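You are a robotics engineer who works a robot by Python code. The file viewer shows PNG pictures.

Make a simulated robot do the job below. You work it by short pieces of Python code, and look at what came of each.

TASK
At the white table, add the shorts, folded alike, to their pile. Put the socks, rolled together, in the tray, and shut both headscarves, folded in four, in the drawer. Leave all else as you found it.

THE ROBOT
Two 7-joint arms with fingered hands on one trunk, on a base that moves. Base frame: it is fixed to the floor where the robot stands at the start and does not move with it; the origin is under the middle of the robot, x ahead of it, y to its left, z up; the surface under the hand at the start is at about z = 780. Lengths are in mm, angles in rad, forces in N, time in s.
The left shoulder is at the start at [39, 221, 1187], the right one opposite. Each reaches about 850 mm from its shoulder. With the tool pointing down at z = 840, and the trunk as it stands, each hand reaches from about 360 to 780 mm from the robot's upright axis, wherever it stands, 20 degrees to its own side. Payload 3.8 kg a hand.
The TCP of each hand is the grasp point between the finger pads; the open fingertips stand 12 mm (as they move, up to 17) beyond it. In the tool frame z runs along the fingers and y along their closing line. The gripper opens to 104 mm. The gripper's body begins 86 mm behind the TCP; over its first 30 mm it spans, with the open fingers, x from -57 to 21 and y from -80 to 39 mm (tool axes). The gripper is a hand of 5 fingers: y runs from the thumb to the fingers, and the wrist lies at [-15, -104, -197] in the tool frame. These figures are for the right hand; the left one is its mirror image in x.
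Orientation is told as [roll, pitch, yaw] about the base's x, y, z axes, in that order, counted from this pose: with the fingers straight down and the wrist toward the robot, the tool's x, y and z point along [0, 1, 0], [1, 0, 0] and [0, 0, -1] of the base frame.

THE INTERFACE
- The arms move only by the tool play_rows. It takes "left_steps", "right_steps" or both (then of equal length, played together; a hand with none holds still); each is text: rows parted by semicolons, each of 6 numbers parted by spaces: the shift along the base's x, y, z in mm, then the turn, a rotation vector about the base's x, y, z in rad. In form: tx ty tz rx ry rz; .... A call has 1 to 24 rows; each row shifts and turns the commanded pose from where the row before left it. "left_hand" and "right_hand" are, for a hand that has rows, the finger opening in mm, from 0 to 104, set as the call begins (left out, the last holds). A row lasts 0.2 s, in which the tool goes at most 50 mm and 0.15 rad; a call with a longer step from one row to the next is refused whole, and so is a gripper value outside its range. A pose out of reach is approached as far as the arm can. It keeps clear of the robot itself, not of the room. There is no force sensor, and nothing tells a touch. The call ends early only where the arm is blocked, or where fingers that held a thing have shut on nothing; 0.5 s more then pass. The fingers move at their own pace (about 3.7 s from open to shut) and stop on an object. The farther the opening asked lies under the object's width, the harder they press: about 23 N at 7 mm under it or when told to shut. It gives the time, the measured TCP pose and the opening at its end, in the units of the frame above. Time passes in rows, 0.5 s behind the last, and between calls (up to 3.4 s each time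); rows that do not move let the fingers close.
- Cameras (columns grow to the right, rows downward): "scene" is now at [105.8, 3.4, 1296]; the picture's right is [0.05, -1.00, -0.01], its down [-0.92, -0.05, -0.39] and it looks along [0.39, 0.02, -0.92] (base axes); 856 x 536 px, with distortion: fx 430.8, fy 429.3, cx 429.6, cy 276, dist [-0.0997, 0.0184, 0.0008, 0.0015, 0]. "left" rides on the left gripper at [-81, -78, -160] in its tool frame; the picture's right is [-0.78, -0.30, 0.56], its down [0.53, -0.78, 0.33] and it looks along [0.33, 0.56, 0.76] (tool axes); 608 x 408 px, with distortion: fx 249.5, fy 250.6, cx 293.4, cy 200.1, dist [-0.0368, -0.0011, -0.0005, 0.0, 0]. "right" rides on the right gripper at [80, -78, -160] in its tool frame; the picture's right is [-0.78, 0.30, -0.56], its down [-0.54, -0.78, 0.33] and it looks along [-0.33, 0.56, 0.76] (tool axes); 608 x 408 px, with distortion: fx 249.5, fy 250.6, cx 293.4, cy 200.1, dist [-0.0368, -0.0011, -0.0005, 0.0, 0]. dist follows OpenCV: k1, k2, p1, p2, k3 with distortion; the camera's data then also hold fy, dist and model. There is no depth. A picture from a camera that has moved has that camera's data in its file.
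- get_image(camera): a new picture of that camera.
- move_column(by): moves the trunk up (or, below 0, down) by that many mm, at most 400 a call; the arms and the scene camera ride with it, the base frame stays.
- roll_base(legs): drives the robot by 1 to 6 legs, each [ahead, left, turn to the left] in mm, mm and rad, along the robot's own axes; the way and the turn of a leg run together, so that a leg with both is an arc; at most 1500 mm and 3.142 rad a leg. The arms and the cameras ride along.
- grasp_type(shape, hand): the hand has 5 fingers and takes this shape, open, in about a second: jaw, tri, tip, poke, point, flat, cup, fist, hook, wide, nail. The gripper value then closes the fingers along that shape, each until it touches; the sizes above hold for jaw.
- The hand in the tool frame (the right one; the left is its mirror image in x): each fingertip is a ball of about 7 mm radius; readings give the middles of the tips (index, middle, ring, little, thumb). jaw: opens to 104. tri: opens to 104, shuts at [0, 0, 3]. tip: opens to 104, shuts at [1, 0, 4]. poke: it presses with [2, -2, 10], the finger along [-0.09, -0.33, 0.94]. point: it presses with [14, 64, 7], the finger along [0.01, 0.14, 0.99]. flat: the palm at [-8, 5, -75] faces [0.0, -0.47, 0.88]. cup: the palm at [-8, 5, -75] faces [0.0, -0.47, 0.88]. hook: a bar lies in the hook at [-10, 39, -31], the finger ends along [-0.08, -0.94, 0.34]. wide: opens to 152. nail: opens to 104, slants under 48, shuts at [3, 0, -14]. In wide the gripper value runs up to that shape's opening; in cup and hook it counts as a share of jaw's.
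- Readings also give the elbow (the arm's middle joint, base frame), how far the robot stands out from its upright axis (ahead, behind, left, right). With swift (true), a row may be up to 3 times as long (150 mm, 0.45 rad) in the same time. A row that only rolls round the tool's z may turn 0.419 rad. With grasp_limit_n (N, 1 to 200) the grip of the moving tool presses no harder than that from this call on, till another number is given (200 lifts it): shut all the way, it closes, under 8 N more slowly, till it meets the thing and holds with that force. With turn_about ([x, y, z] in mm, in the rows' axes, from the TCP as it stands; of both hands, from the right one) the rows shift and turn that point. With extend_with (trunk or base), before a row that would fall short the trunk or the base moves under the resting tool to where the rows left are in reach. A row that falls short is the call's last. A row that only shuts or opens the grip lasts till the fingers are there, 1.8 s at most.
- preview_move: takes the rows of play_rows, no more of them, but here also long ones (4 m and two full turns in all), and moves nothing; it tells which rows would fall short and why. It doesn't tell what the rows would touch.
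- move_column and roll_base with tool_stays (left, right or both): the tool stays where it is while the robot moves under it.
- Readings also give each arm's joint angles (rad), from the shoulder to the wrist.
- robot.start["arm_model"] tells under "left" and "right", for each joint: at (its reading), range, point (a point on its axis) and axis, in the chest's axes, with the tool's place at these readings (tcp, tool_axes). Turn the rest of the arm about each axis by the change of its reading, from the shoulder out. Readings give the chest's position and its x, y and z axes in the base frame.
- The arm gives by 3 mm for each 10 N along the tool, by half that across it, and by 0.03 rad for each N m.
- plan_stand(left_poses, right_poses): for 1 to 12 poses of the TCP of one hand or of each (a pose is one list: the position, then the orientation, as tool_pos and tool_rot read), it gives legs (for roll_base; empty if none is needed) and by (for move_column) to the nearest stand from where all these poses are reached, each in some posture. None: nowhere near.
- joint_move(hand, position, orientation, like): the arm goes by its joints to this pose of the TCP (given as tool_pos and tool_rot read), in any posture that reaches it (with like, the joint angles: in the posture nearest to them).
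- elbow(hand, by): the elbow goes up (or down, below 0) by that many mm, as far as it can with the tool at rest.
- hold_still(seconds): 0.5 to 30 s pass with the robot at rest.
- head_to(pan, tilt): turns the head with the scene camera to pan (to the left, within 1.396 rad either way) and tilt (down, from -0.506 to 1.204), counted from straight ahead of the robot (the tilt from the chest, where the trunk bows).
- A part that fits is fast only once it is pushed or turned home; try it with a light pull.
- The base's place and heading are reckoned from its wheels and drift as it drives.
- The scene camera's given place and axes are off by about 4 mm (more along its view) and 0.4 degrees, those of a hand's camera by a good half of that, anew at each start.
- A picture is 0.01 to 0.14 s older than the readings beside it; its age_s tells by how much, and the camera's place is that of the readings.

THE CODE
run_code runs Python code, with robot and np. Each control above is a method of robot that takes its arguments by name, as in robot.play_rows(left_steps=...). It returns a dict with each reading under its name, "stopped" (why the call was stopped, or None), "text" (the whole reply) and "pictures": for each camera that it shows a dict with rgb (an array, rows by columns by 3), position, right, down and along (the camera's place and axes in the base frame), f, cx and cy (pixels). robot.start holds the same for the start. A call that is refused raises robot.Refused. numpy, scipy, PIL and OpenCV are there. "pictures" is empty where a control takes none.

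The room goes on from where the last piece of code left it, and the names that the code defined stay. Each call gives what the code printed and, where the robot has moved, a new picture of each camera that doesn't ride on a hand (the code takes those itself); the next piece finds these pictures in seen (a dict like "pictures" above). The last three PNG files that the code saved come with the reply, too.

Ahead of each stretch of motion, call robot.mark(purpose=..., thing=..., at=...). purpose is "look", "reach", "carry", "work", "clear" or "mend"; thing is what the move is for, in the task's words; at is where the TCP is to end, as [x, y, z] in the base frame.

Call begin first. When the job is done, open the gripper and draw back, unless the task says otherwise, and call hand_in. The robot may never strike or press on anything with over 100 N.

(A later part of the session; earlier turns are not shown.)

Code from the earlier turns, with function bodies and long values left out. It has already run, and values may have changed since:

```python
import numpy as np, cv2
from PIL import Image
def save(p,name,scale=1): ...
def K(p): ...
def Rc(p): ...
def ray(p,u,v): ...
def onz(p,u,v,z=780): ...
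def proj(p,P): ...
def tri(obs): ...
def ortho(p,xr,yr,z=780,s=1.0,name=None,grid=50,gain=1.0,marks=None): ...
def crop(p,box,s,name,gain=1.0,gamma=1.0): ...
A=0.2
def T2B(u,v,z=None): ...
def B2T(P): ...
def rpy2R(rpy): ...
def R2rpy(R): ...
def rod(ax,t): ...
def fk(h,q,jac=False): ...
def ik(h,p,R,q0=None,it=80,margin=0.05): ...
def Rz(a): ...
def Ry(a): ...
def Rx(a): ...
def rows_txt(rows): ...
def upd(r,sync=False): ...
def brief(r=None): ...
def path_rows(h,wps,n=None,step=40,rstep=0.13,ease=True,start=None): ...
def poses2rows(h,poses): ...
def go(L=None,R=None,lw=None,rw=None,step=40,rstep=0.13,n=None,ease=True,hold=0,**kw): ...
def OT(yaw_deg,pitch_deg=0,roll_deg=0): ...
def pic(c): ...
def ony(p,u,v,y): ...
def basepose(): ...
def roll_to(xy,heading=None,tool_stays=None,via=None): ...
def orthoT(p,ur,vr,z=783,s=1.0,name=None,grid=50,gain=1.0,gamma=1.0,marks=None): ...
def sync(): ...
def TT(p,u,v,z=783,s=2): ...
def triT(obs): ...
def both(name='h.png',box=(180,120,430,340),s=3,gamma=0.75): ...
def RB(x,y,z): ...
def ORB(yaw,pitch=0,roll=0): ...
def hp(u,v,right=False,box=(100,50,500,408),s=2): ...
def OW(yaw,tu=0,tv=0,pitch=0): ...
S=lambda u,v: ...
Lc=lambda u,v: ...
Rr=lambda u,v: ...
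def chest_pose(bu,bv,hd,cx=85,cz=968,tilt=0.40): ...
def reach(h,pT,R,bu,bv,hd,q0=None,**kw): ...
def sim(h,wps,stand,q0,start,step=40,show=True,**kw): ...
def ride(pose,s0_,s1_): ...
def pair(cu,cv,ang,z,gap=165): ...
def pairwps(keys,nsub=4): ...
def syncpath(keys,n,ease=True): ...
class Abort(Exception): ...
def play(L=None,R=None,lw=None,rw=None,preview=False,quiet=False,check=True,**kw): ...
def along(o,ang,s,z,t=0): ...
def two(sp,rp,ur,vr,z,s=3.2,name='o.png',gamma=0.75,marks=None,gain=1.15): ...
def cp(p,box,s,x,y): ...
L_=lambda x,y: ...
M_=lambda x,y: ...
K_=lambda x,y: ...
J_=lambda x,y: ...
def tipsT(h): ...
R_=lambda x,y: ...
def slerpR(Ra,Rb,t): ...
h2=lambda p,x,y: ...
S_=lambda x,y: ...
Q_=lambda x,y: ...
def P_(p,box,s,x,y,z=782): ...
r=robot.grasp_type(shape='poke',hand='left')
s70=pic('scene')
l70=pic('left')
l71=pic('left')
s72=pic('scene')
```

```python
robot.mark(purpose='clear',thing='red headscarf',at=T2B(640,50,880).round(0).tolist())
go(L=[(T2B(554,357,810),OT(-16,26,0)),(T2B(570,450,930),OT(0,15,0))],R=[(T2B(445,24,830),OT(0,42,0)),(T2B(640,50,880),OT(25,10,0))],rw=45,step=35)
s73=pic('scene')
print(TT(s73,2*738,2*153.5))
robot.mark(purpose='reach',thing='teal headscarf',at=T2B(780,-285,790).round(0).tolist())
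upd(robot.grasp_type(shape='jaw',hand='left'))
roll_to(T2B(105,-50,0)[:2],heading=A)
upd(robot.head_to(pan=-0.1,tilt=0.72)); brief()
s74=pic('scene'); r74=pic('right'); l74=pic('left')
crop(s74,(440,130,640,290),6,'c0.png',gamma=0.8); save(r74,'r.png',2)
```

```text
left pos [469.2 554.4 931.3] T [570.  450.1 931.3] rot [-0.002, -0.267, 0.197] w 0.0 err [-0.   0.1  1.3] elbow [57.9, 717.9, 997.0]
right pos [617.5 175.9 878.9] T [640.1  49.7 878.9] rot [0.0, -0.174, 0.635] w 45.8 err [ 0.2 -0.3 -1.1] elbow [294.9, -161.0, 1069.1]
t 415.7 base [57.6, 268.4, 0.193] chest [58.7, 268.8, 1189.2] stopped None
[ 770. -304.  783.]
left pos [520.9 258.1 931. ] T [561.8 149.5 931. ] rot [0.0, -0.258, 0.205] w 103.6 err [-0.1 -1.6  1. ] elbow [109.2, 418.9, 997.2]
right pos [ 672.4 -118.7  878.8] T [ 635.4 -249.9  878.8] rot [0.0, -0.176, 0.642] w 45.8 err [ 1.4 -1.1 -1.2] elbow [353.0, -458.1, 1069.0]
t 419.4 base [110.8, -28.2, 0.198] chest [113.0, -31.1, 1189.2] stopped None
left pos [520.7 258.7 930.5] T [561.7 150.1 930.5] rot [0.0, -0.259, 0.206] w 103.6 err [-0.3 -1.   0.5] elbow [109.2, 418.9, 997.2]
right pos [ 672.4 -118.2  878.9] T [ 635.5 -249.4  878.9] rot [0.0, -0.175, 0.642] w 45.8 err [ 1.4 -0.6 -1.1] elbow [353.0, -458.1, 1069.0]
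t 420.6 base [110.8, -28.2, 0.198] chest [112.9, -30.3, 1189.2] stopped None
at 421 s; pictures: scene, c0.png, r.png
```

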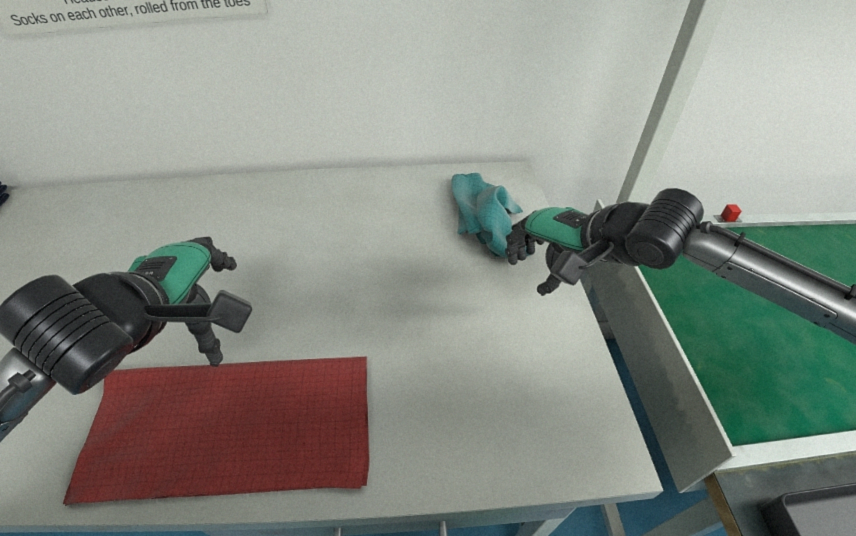

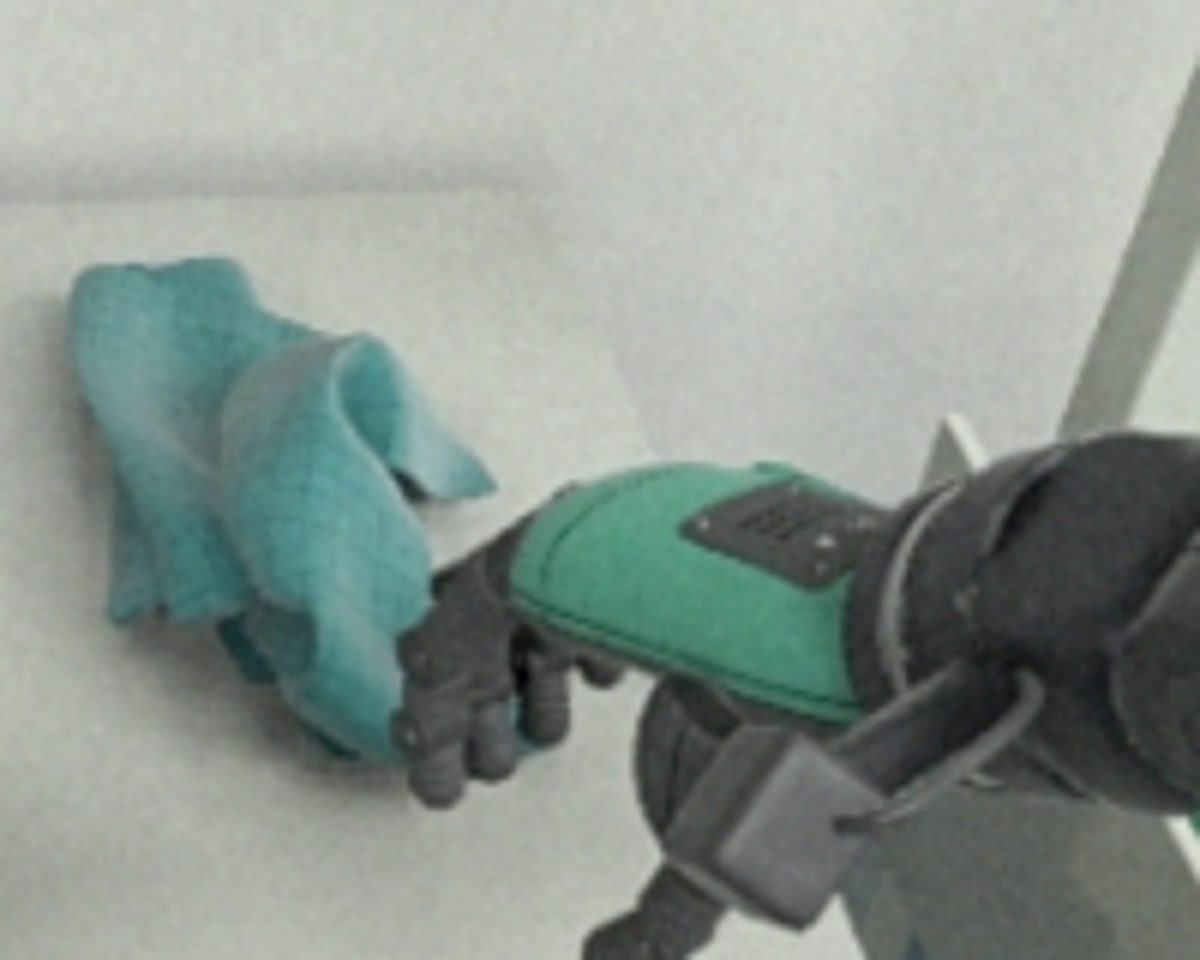

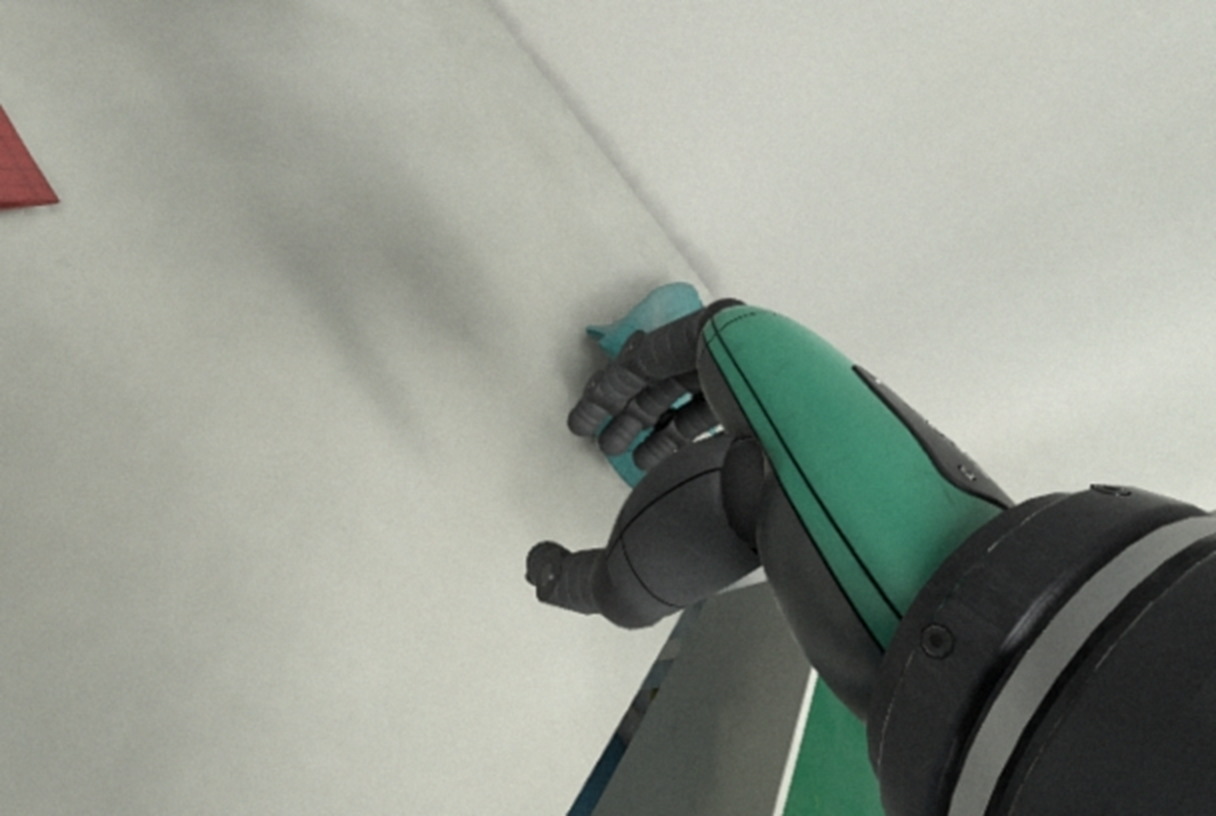

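```python
sync()
go(R=[(T2B(765,-318,850),OT(25,3,0))],rw=40)
s75=pic('scene'); r75=pic('right')
crop(r75,(130,120,400,340),5,'c0.png',gamma=0.8); crop(s75,(440,160,580,290),8,'c1.png',gamma=0.8)
crop(s73,(630,50,760,170),9,'c2.png',gamma=0.8)
```

```text
left pos [520.7 258.7 930.6] T [561.7 150.1 930.6] rot [0.0, -0.259, 0.206] w 103.6 err [0.  0.  0.1] elbow [109.2, 418.9, 997.2]
right pos [ 813.  -159.4  850.3] T [ 765.1 -317.7  850.3] rot [0.002, -0.051, 0.642] w 39.2 err [0.1 0.3 0.3] elbow [427.2, -367.9, 1060.0]
t 422.0 base [110.8, -28.2, 0.198] chest [112.8, -30.3, 1189.2] stopped None
at 422 s; pictures: scene, c0.png, c1.png, c2.png
```

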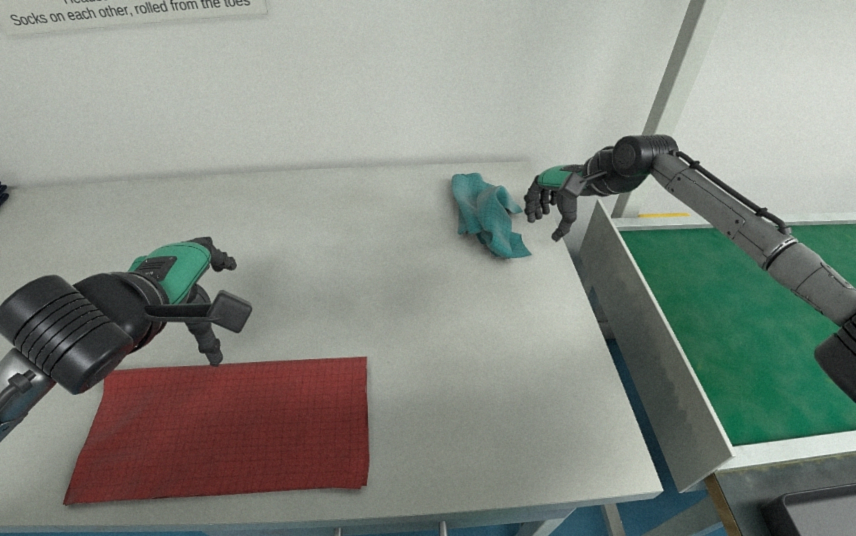

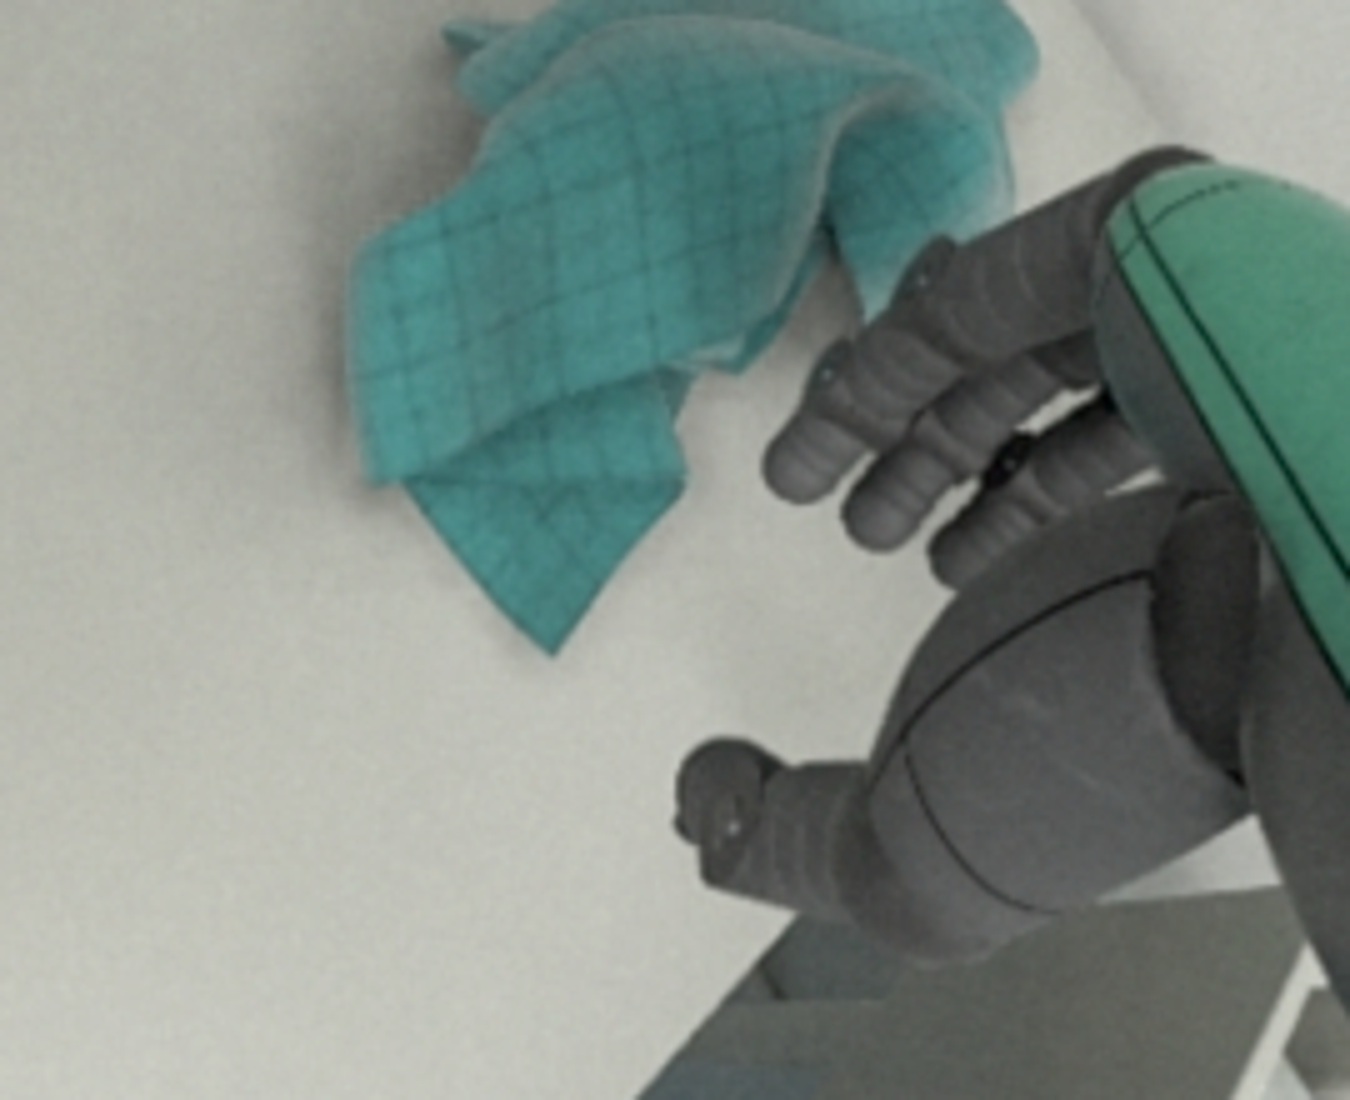

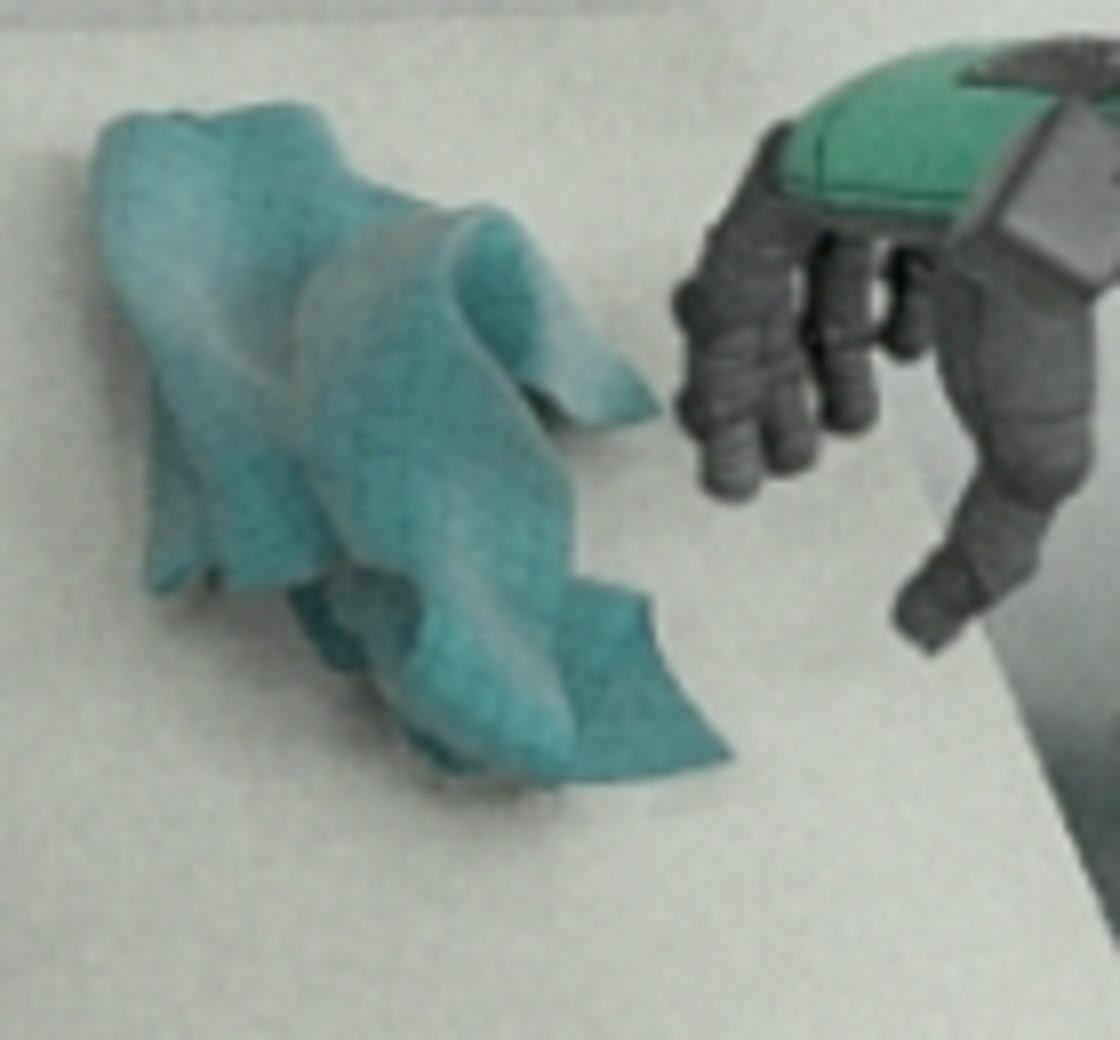

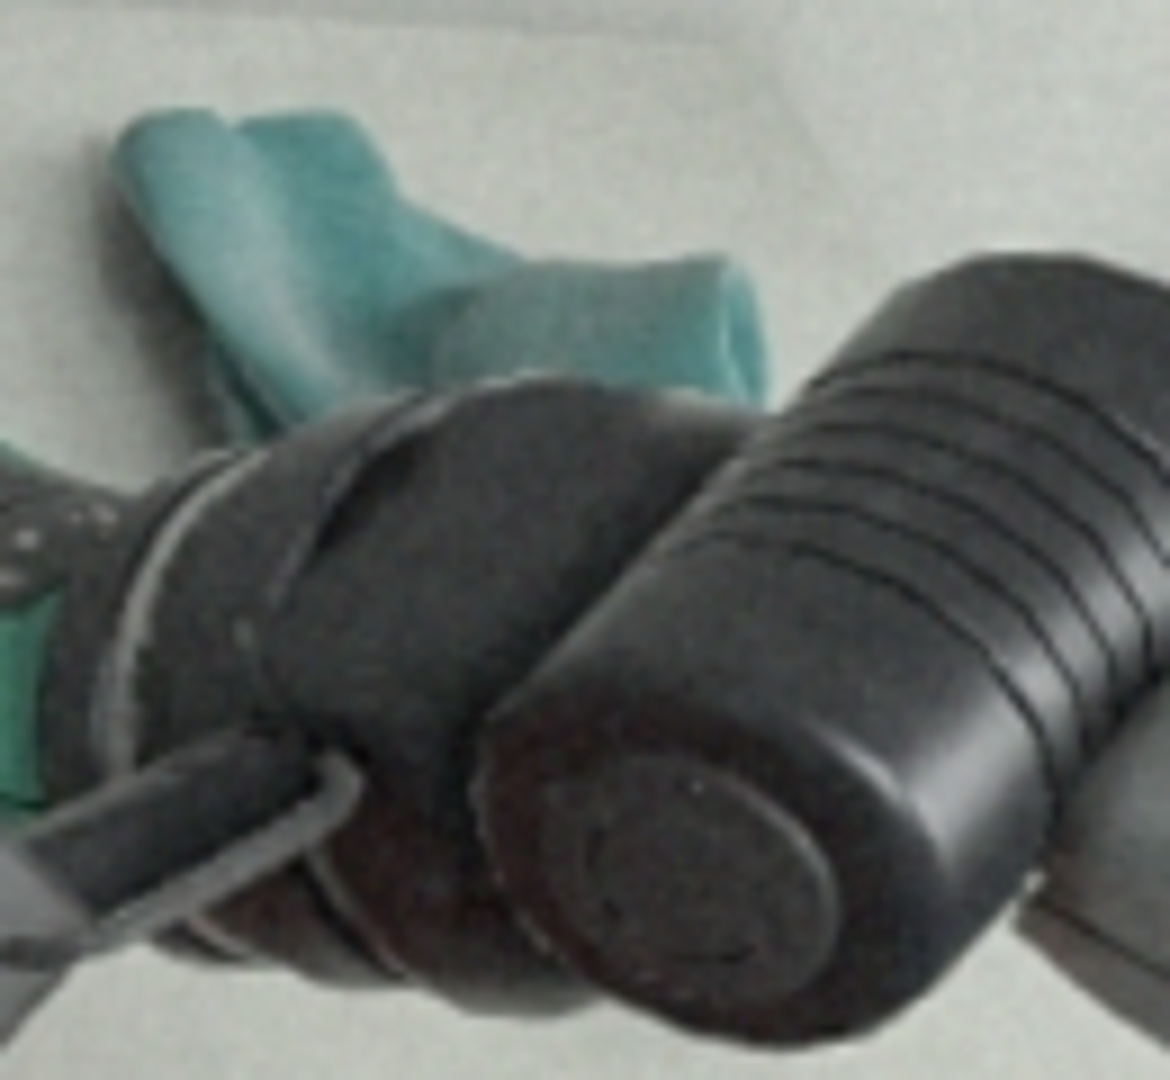

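```python
S_=lambda x,y:cp(s75,(440,160),8,x,y); Q_=lambda x,y:cp(r75,(130,120),5,x,y)
print('tip',triT([S_(736,757),Q_(555,657)]))
print('b2',triT([S_(650,597),Q_(687,485)]))
print('b1',triT([S_(570,780),Q_(385,485)]))
print('tip2',triT([S_(662,411),cp(s74,(440,130),6,497,488)]), P_(s75,(440,160),8,662,411,785))
a=orthoT(r75,(740,880),(-340,-200),z=786,s=5.5,grid=10,gain=1.3); b=orthoT(s75,(740,880),(-340,-200),z=786,s=5.5,grid=10,gain=1.3)
Image.fromarray(np.hstack([a,b])).save('o.png')
crop(r75,(190,170,290,260),12,'c0.png',gamma=1.0,gain=1.6)
```

```text
tip (array([ 762.6, -302.6,  785.9]), array([0.2, 0.2]))
b2 (array([ 802.5, -291.2,  798.8]), array([0.4, 0.4]))
b1 (array([ 750.6, -259.5,  795.1]), array([1.3, 1.3]))
tip2 (array([ 425.4, -136.3, 1161.4]), array([0., 0.])) [ 886.6 -317.6]
at 422 s; pictures: o.png, c0.png
```

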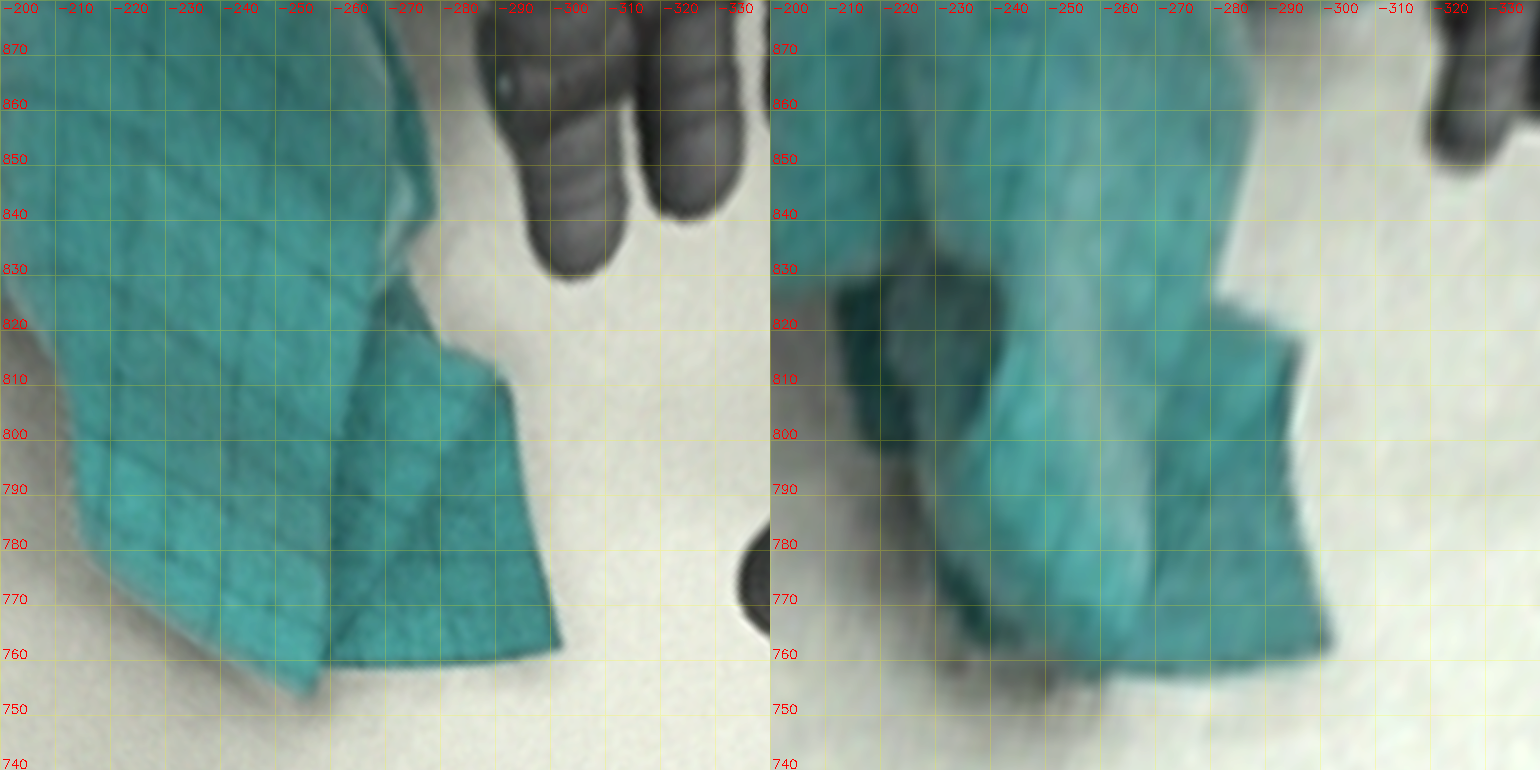

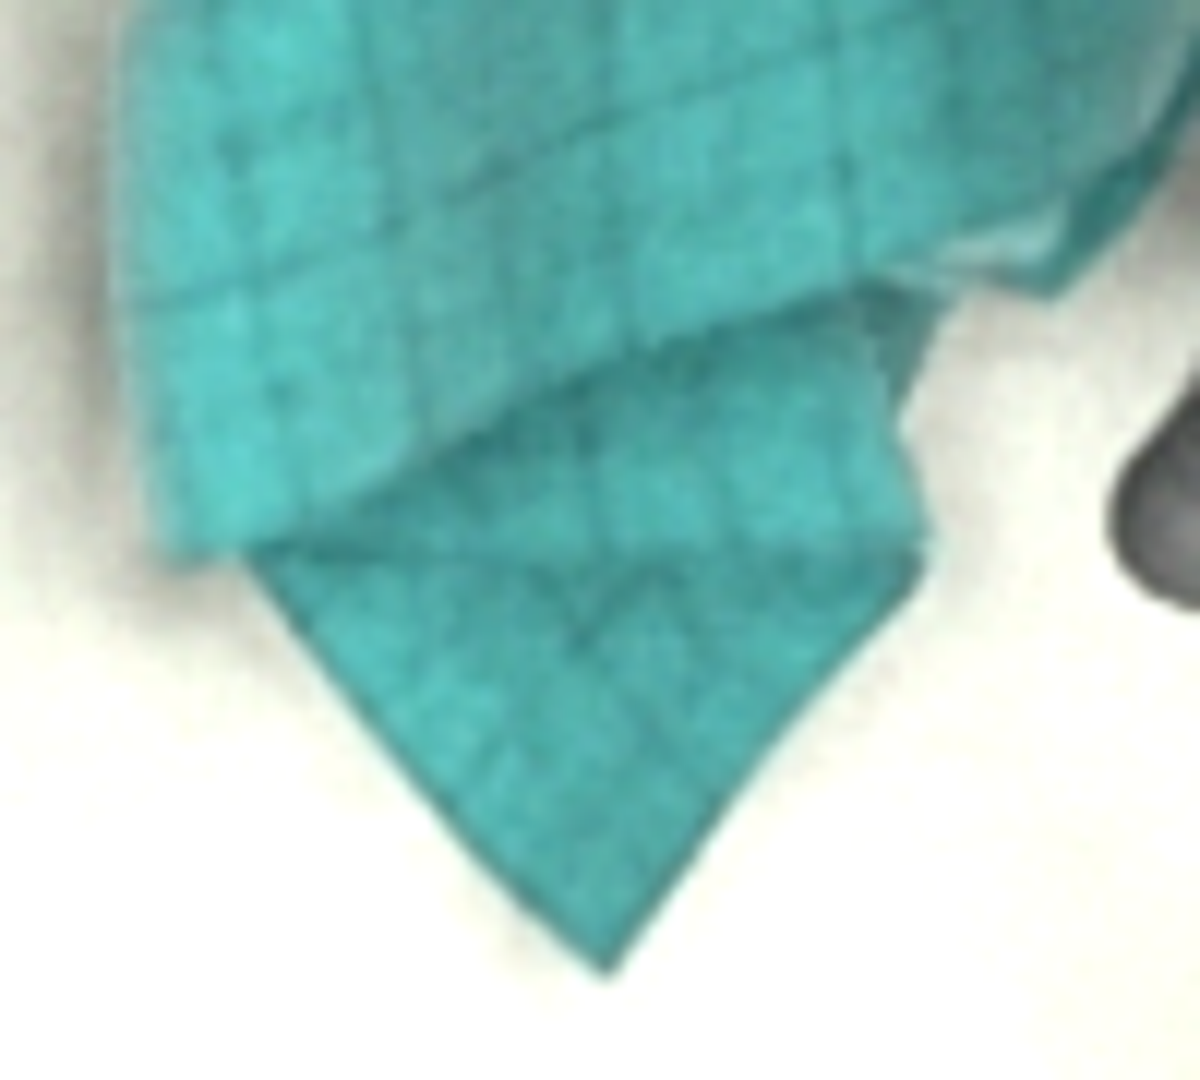

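```python
def thumbpose(pT,R,w):
    t=np.array([0,-(w+15)/2,2.5]); return (T2B(*pT)-R@t,R)
Ra=OT(25,30,0)
go(R=[thumbpose((767,-298,815),Ra,34),thumbpose((768,-297,788),Ra,34)],rw=34,step=18)
print(tipsT('right'))
r76=pic('right'); crop(r76,(180,150,380,340),4,'c0.png',gamma=0.8)
```

```text
left pos [519.8 258.7 930.9] T [560.8 150.3 930.9] rot [0.0, -0.26, 0.206] w 103.6 err [-0.9  0.   0.4] elbow [109.2, 418.9, 997.2]
right pos [ 827.4 -127.   804.7] T [ 785.7 -288.8  804.7] rot [0.002, -0.525, 0.63] w 33.9 err [-0.4 -0.4  2.3] elbow [385.8, -367.0, 1002.9]
t 423.9 base [110.7, -28.2, 0.198] chest [112.3, -30.3, 1189.0] stopped None
[[ 803.9 -274.4  813.2]
 [ 811.3 -289.6  812.9]
 [ 817.  -305.1  816.1]
 [ 817.9 -319.5  828.9]
 [ 769.3 -296.2  792. ]]
at 424 s; pictures: scene, c0.png
```

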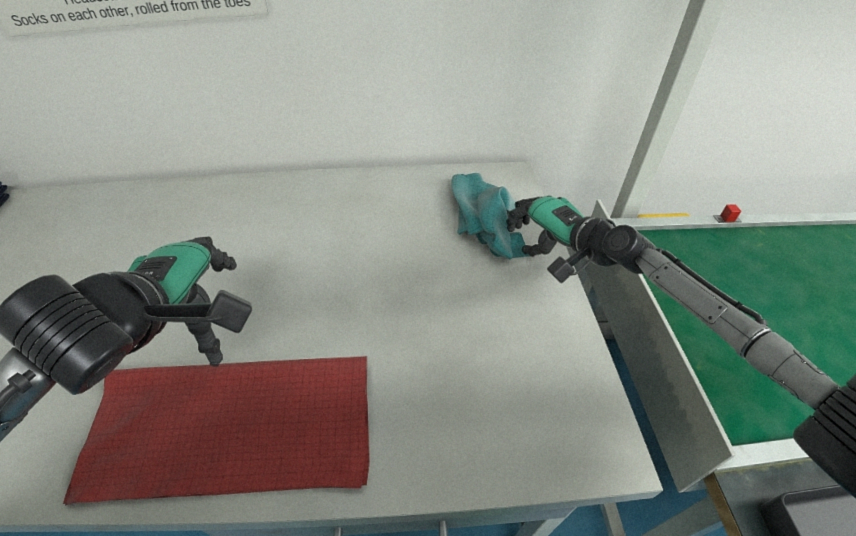

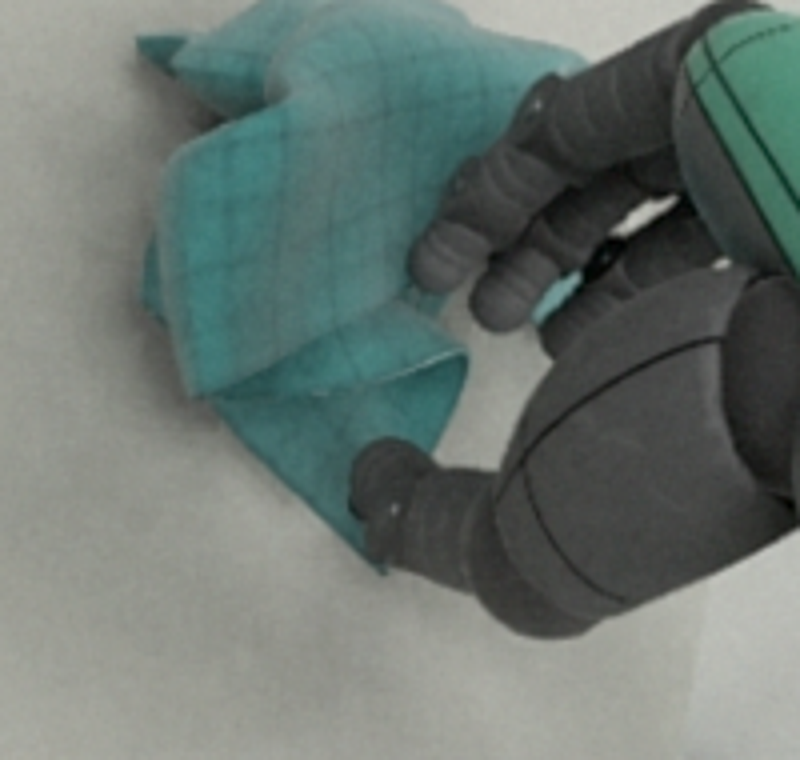

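```python
robot.mark(purpose='work',thing='teal headscarf',at=T2B(725,-296,803).round(0).tolist())
go(R=[thumbpose((705,-305,788.3),Ra,34)],step=14)
print(tipsT('right'))
r77=pic('right'); s77=pic('scene'); crop(r77,(180,150,380,340),4,'c0.png',gamma=0.8)
a=orthoT(r77,(680,860),(-350,-200),z=786,s=4.5,grid=10,gain=1.3); b=orthoT(s77,(680,860),(-350,-200),z=786,s=4.5,grid=10,gain=1.3)
Image.fromarray(np.hstack([a,b])).save('o.png')
```

```text
left pos [519.9 258.9 930.8] T [561.  150.5 930.8] rot [0.0, -0.26, 0.206] w 103.6 err [-0.8  0.2  0.3] elbow [109.2, 418.9, 997.2]
right pos [ 769.  -146.8  806.7] T [ 724.5 -296.7  806.7] rot [-0.003, -0.529, 0.634] w 35.0 err [1.4 0.2 4. ] elbow [343.9, -419.9, 1008.3]
t 425.5 base [110.8, -28.2, 0.198] chest [112.4, -30.1, 1189.0] stopped None
[[ 742.7 -282.2  815.2]
 [ 750.1 -297.4  815. ]
 [ 755.8 -312.8  818.3]
 [ 756.6 -327.2  831.2]
 [ 706.6 -304.9  791.5]]
at 426 s; pictures: scene, c0.png, o.png
```

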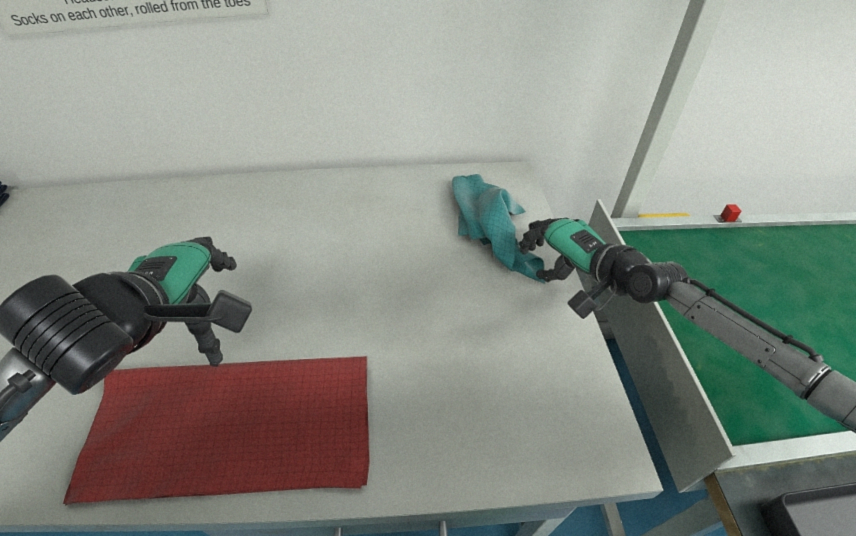

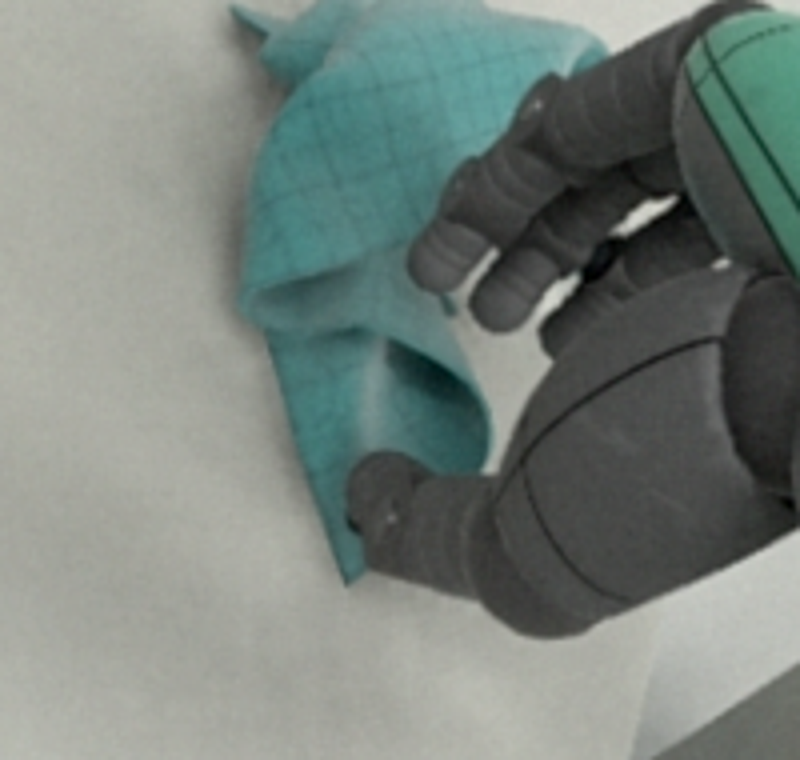

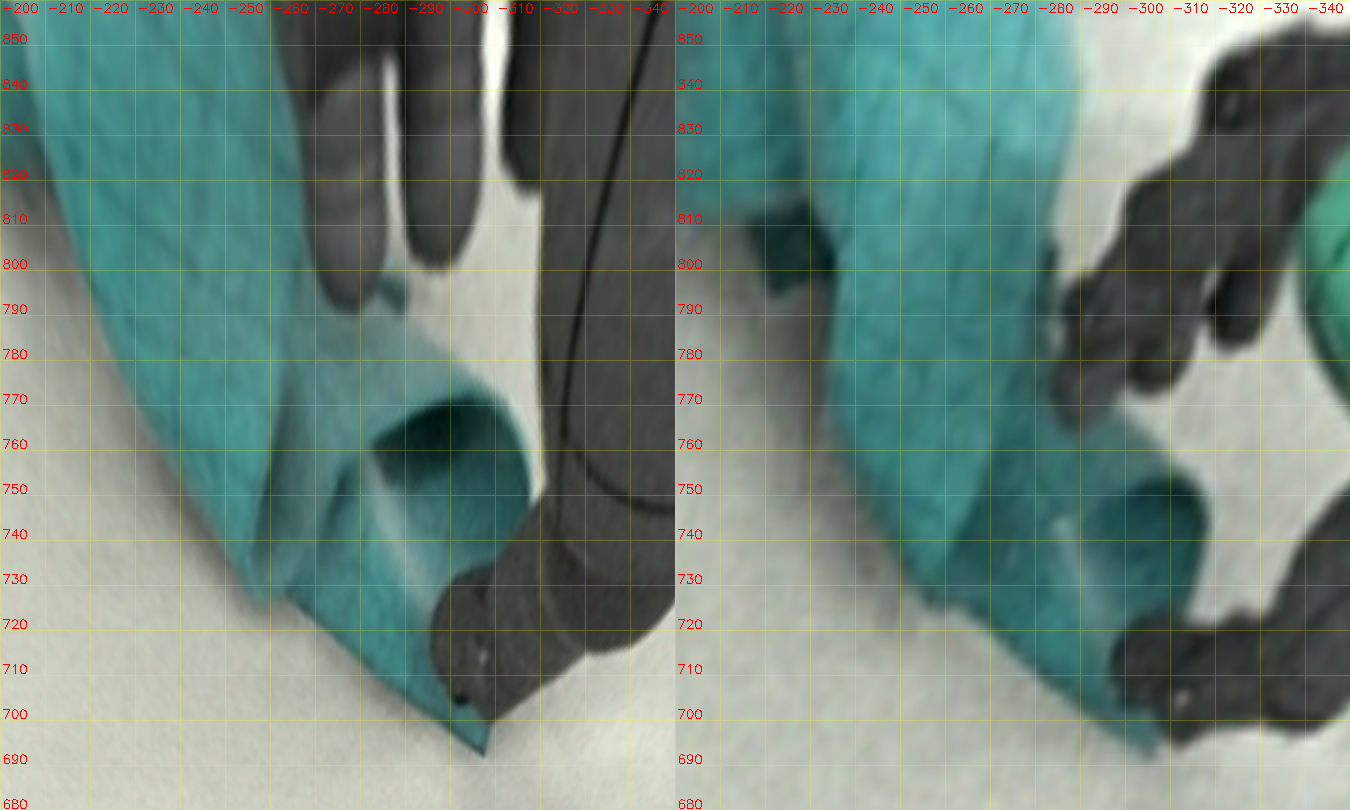

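```python
th=(705,-305,789)
go(R=[thumbpose(th,OT(25,46,0),12)],rw=12,n=4,ease=False,quiet=True)
go(R=[thumbpose(th,OT(25,28,0),12),thumbpose(th,OT(25,12,0),12)],n=5,ease=False)
print(tipsT('right'))
r78=pic('right'); s78=pic('scene'); crop(r78,(180,150,380,340),4,'c0.png',gamma=0.8); crop(s78,(480,200,600,300),8,'c1.png',gamma=0.8)
```

```text
left pos [520.4 258.9 930.6] T [561.5 150.4 930.6] rot [0.0, -0.26, 0.206] w 103.6 err [-0.3  0.2  0.1] elbow [109.2, 418.9, 997.2]
right pos [ 762.8 -152.1  797.3] T [ 717.4 -300.6  797.3] rot [-0.002, -0.209, 0.634] w 12.9 err [ 1.1 -0.8  3. ] elbow [371.8, -407.0, 1022.2]
t 428.6 base [110.8, -28.2, 0.198] chest [112.4, -29.8, 1189.1] stopped None
[[ 726.6 -290.4  795.7]
 [ 734.2 -305.7  796.7]
 [ 740.2 -321.   799.5]
 [ 746.7 -334.1  811.9]
 [ 706.1 -305.5  791.9]]
at 429 s; pictures: scene, c0.png, c1.png
```

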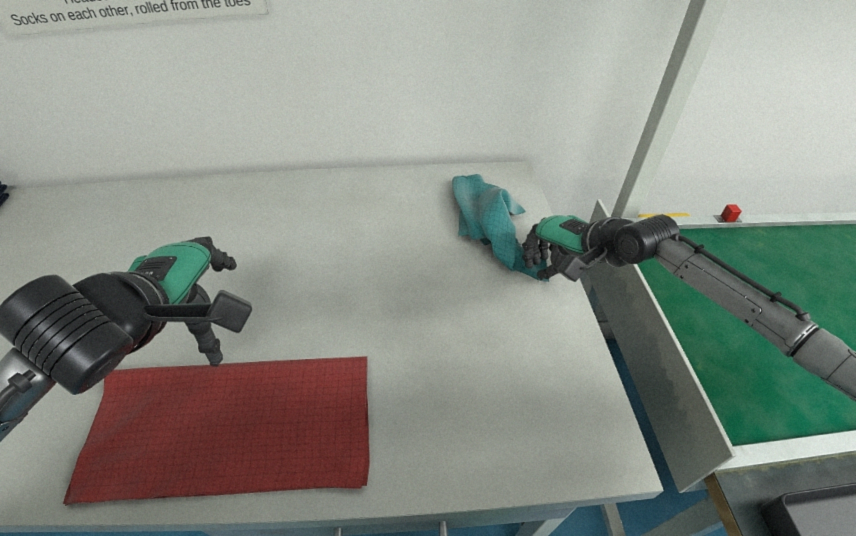

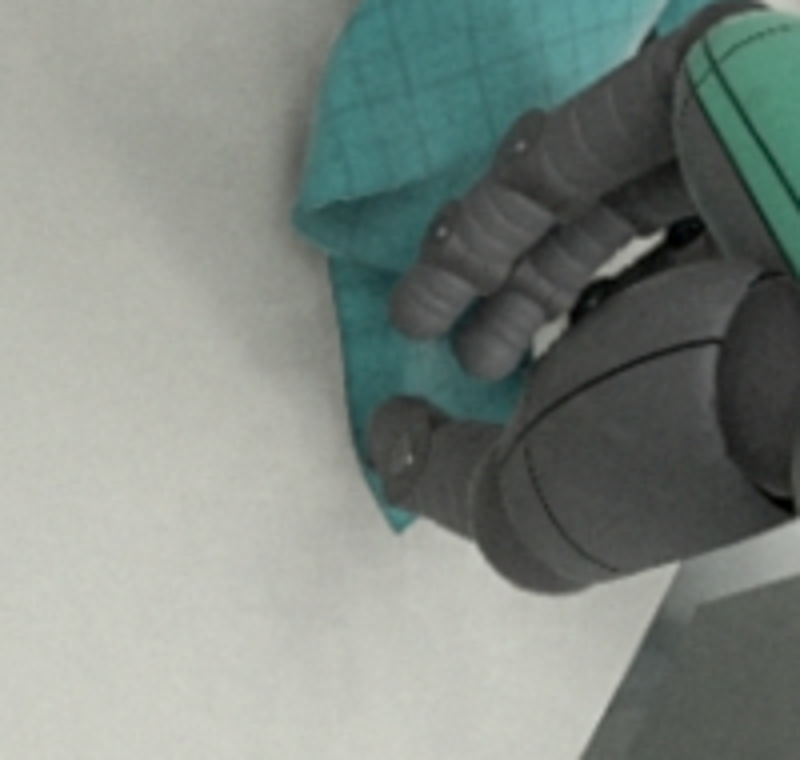

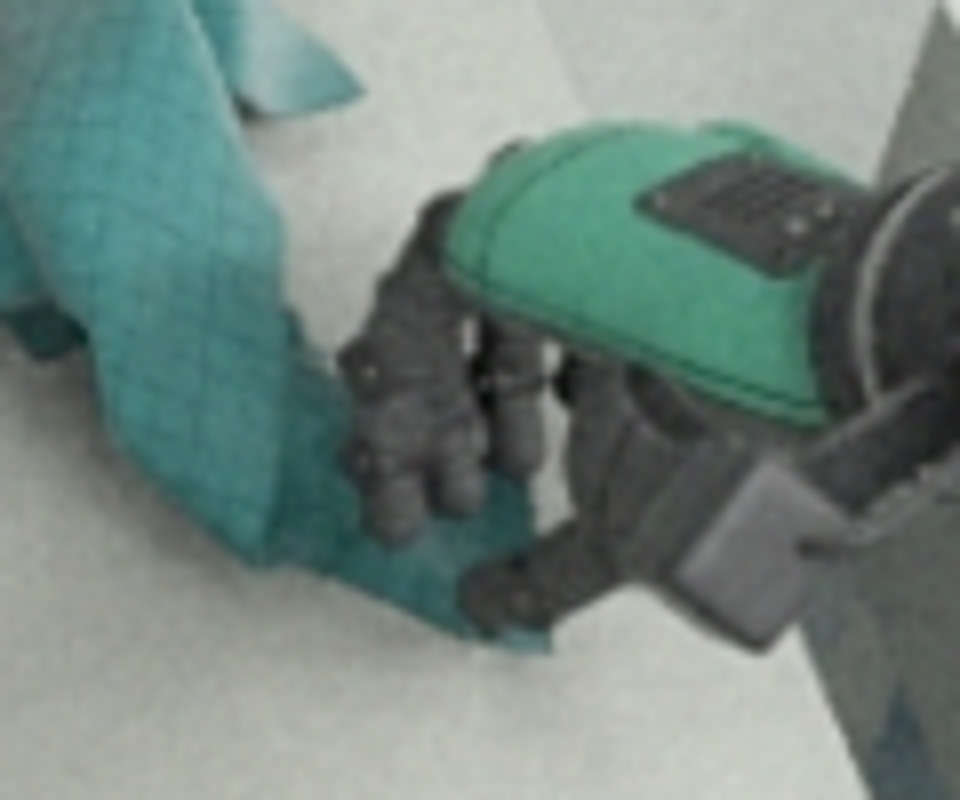

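```python
go(R=[thumbpose(th,OT(27,7,0),36)],rw=36,n=4,ease=False,quiet=True)
go(R=[thumbpose((705,-305,788),OT(27,2,0),36)],n=2)
print(tipsT('right'))
r79=pic('right'); s79=pic('scene'); crop(r79,(180,150,380,340),4,'c0.png',gamma=0.8); crop(s79,(480,200,600,300),8,'c1.png',gamma=0.8)
```

```text
left pos [520.2 258.8 930.5] T [561.2 150.3 930.5] rot [0.0, -0.26, 0.206] w 103.6 err [-0.5  0.1  0. ] elbow [109.2, 418.9, 997.2]
right pos [ 772.4 -142.4  795.6] T [ 728.7 -293.   795.6] rot [-0.003, -0.038, 0.67] w 36.8 err [1.  0.7 4.2] elbow [403.9, -374.2, 1028.9]
t 431.2 base [110.8, -28.2, 0.198] chest [112.1, -30.1, 1189.1] stopped None
[[ 747.5 -277.   792.4]
 [ 755.  -292.2  792.5]
 [ 763.  -306.8  796.5]
 [ 773.3 -318.6  808.2]
 [ 705.  -304.6  791. ]]
at 431 s; pictures: scene, c0.png, c1.png
```

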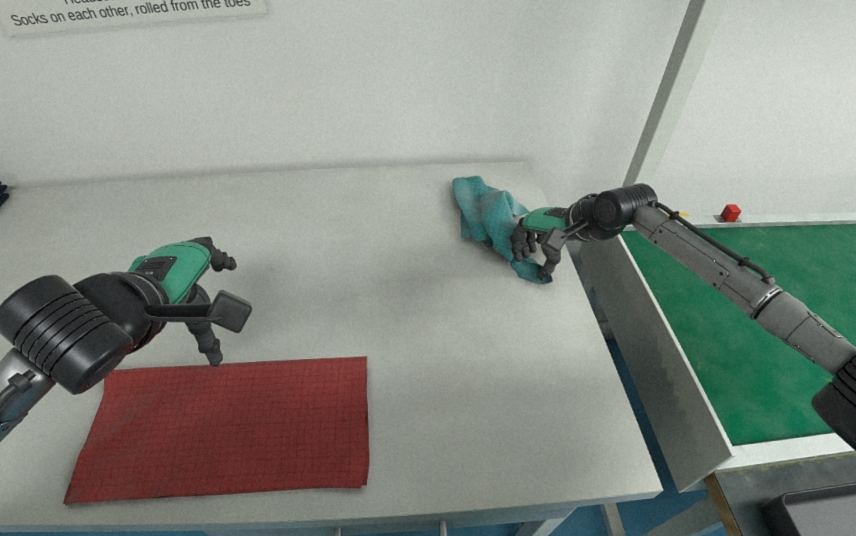

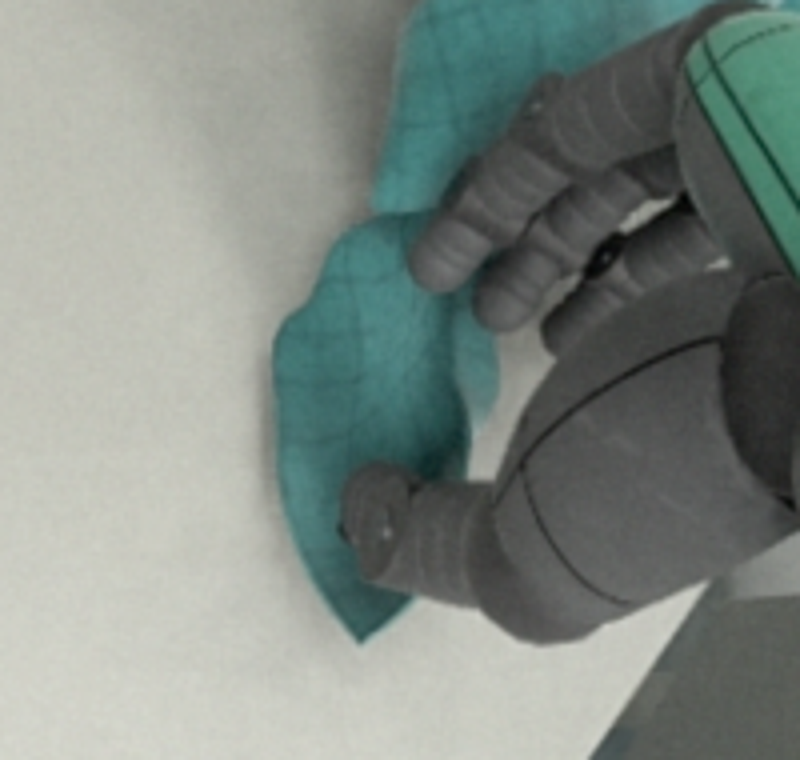

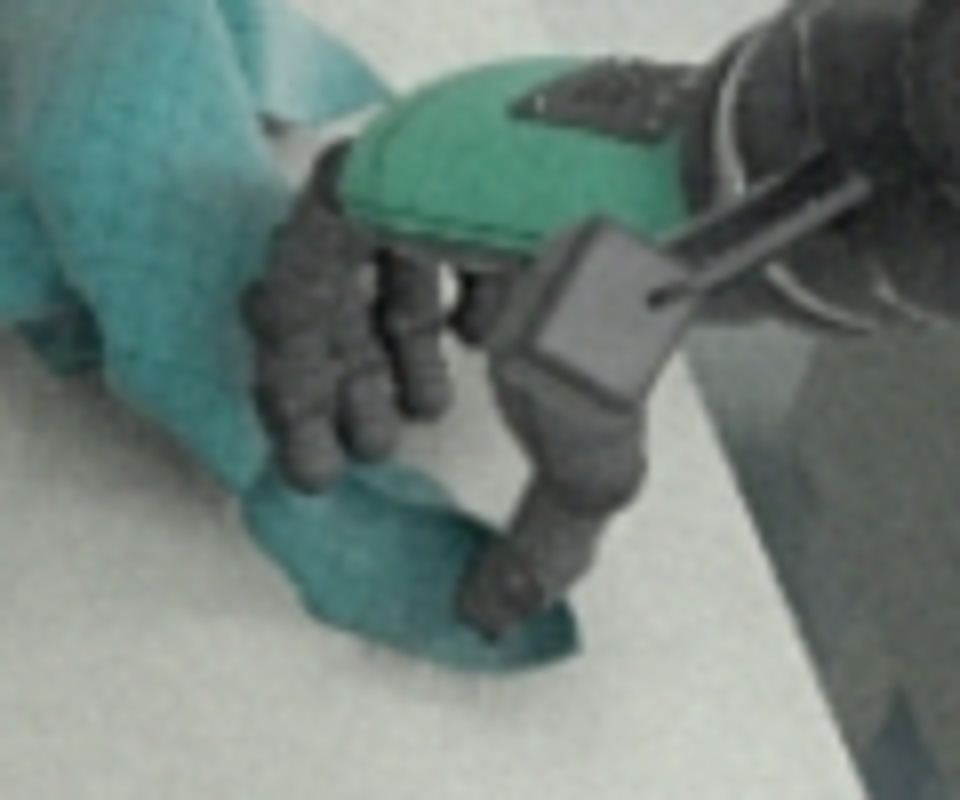

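```python
go(R=[(T2B(727,-293.5,791.5),OT(27,2,0))],rw=0,n=1,hold=7,quiet=True)
r80=pic('right'); crop(r80,(180,150,380,340),4,'c0.png',gamma=0.8)
go(R=[(T2B(724,-292,812),OT(27,3,0)),(T2B(705,-275,850),OT(25,8,0))],step=22)
r81=pic('right'); s81=pic('scene'); crop(r81,(160,110,420,350),4,'c1.png',gamma=0.8); crop(s81,(450,150,600,300),7,'c2.png',gamma=0.8)
```

```text
left pos [520.7 258.8 930.6] T [561.7 150.2 930.6] rot [0.0, -0.259, 0.206] w 103.6 err [0.  0.1 0.1] elbow [109.2, 418.9, 997.2]
right pos [ 745.2 -128.9  850.1] T [ 704.7 -274.4  850.1] rot [0.002, -0.141, 0.639] w 0.0 err [-0.4  0.6  0.1] elbow [382.9, -413.1, 1040.8]
t 437.2 base [110.8, -28.2, 0.198] chest [113.1, -30.1, 1188.8] stopped None
at 438 s; pictures: scene, c0.png, c1.png, c2.png
```

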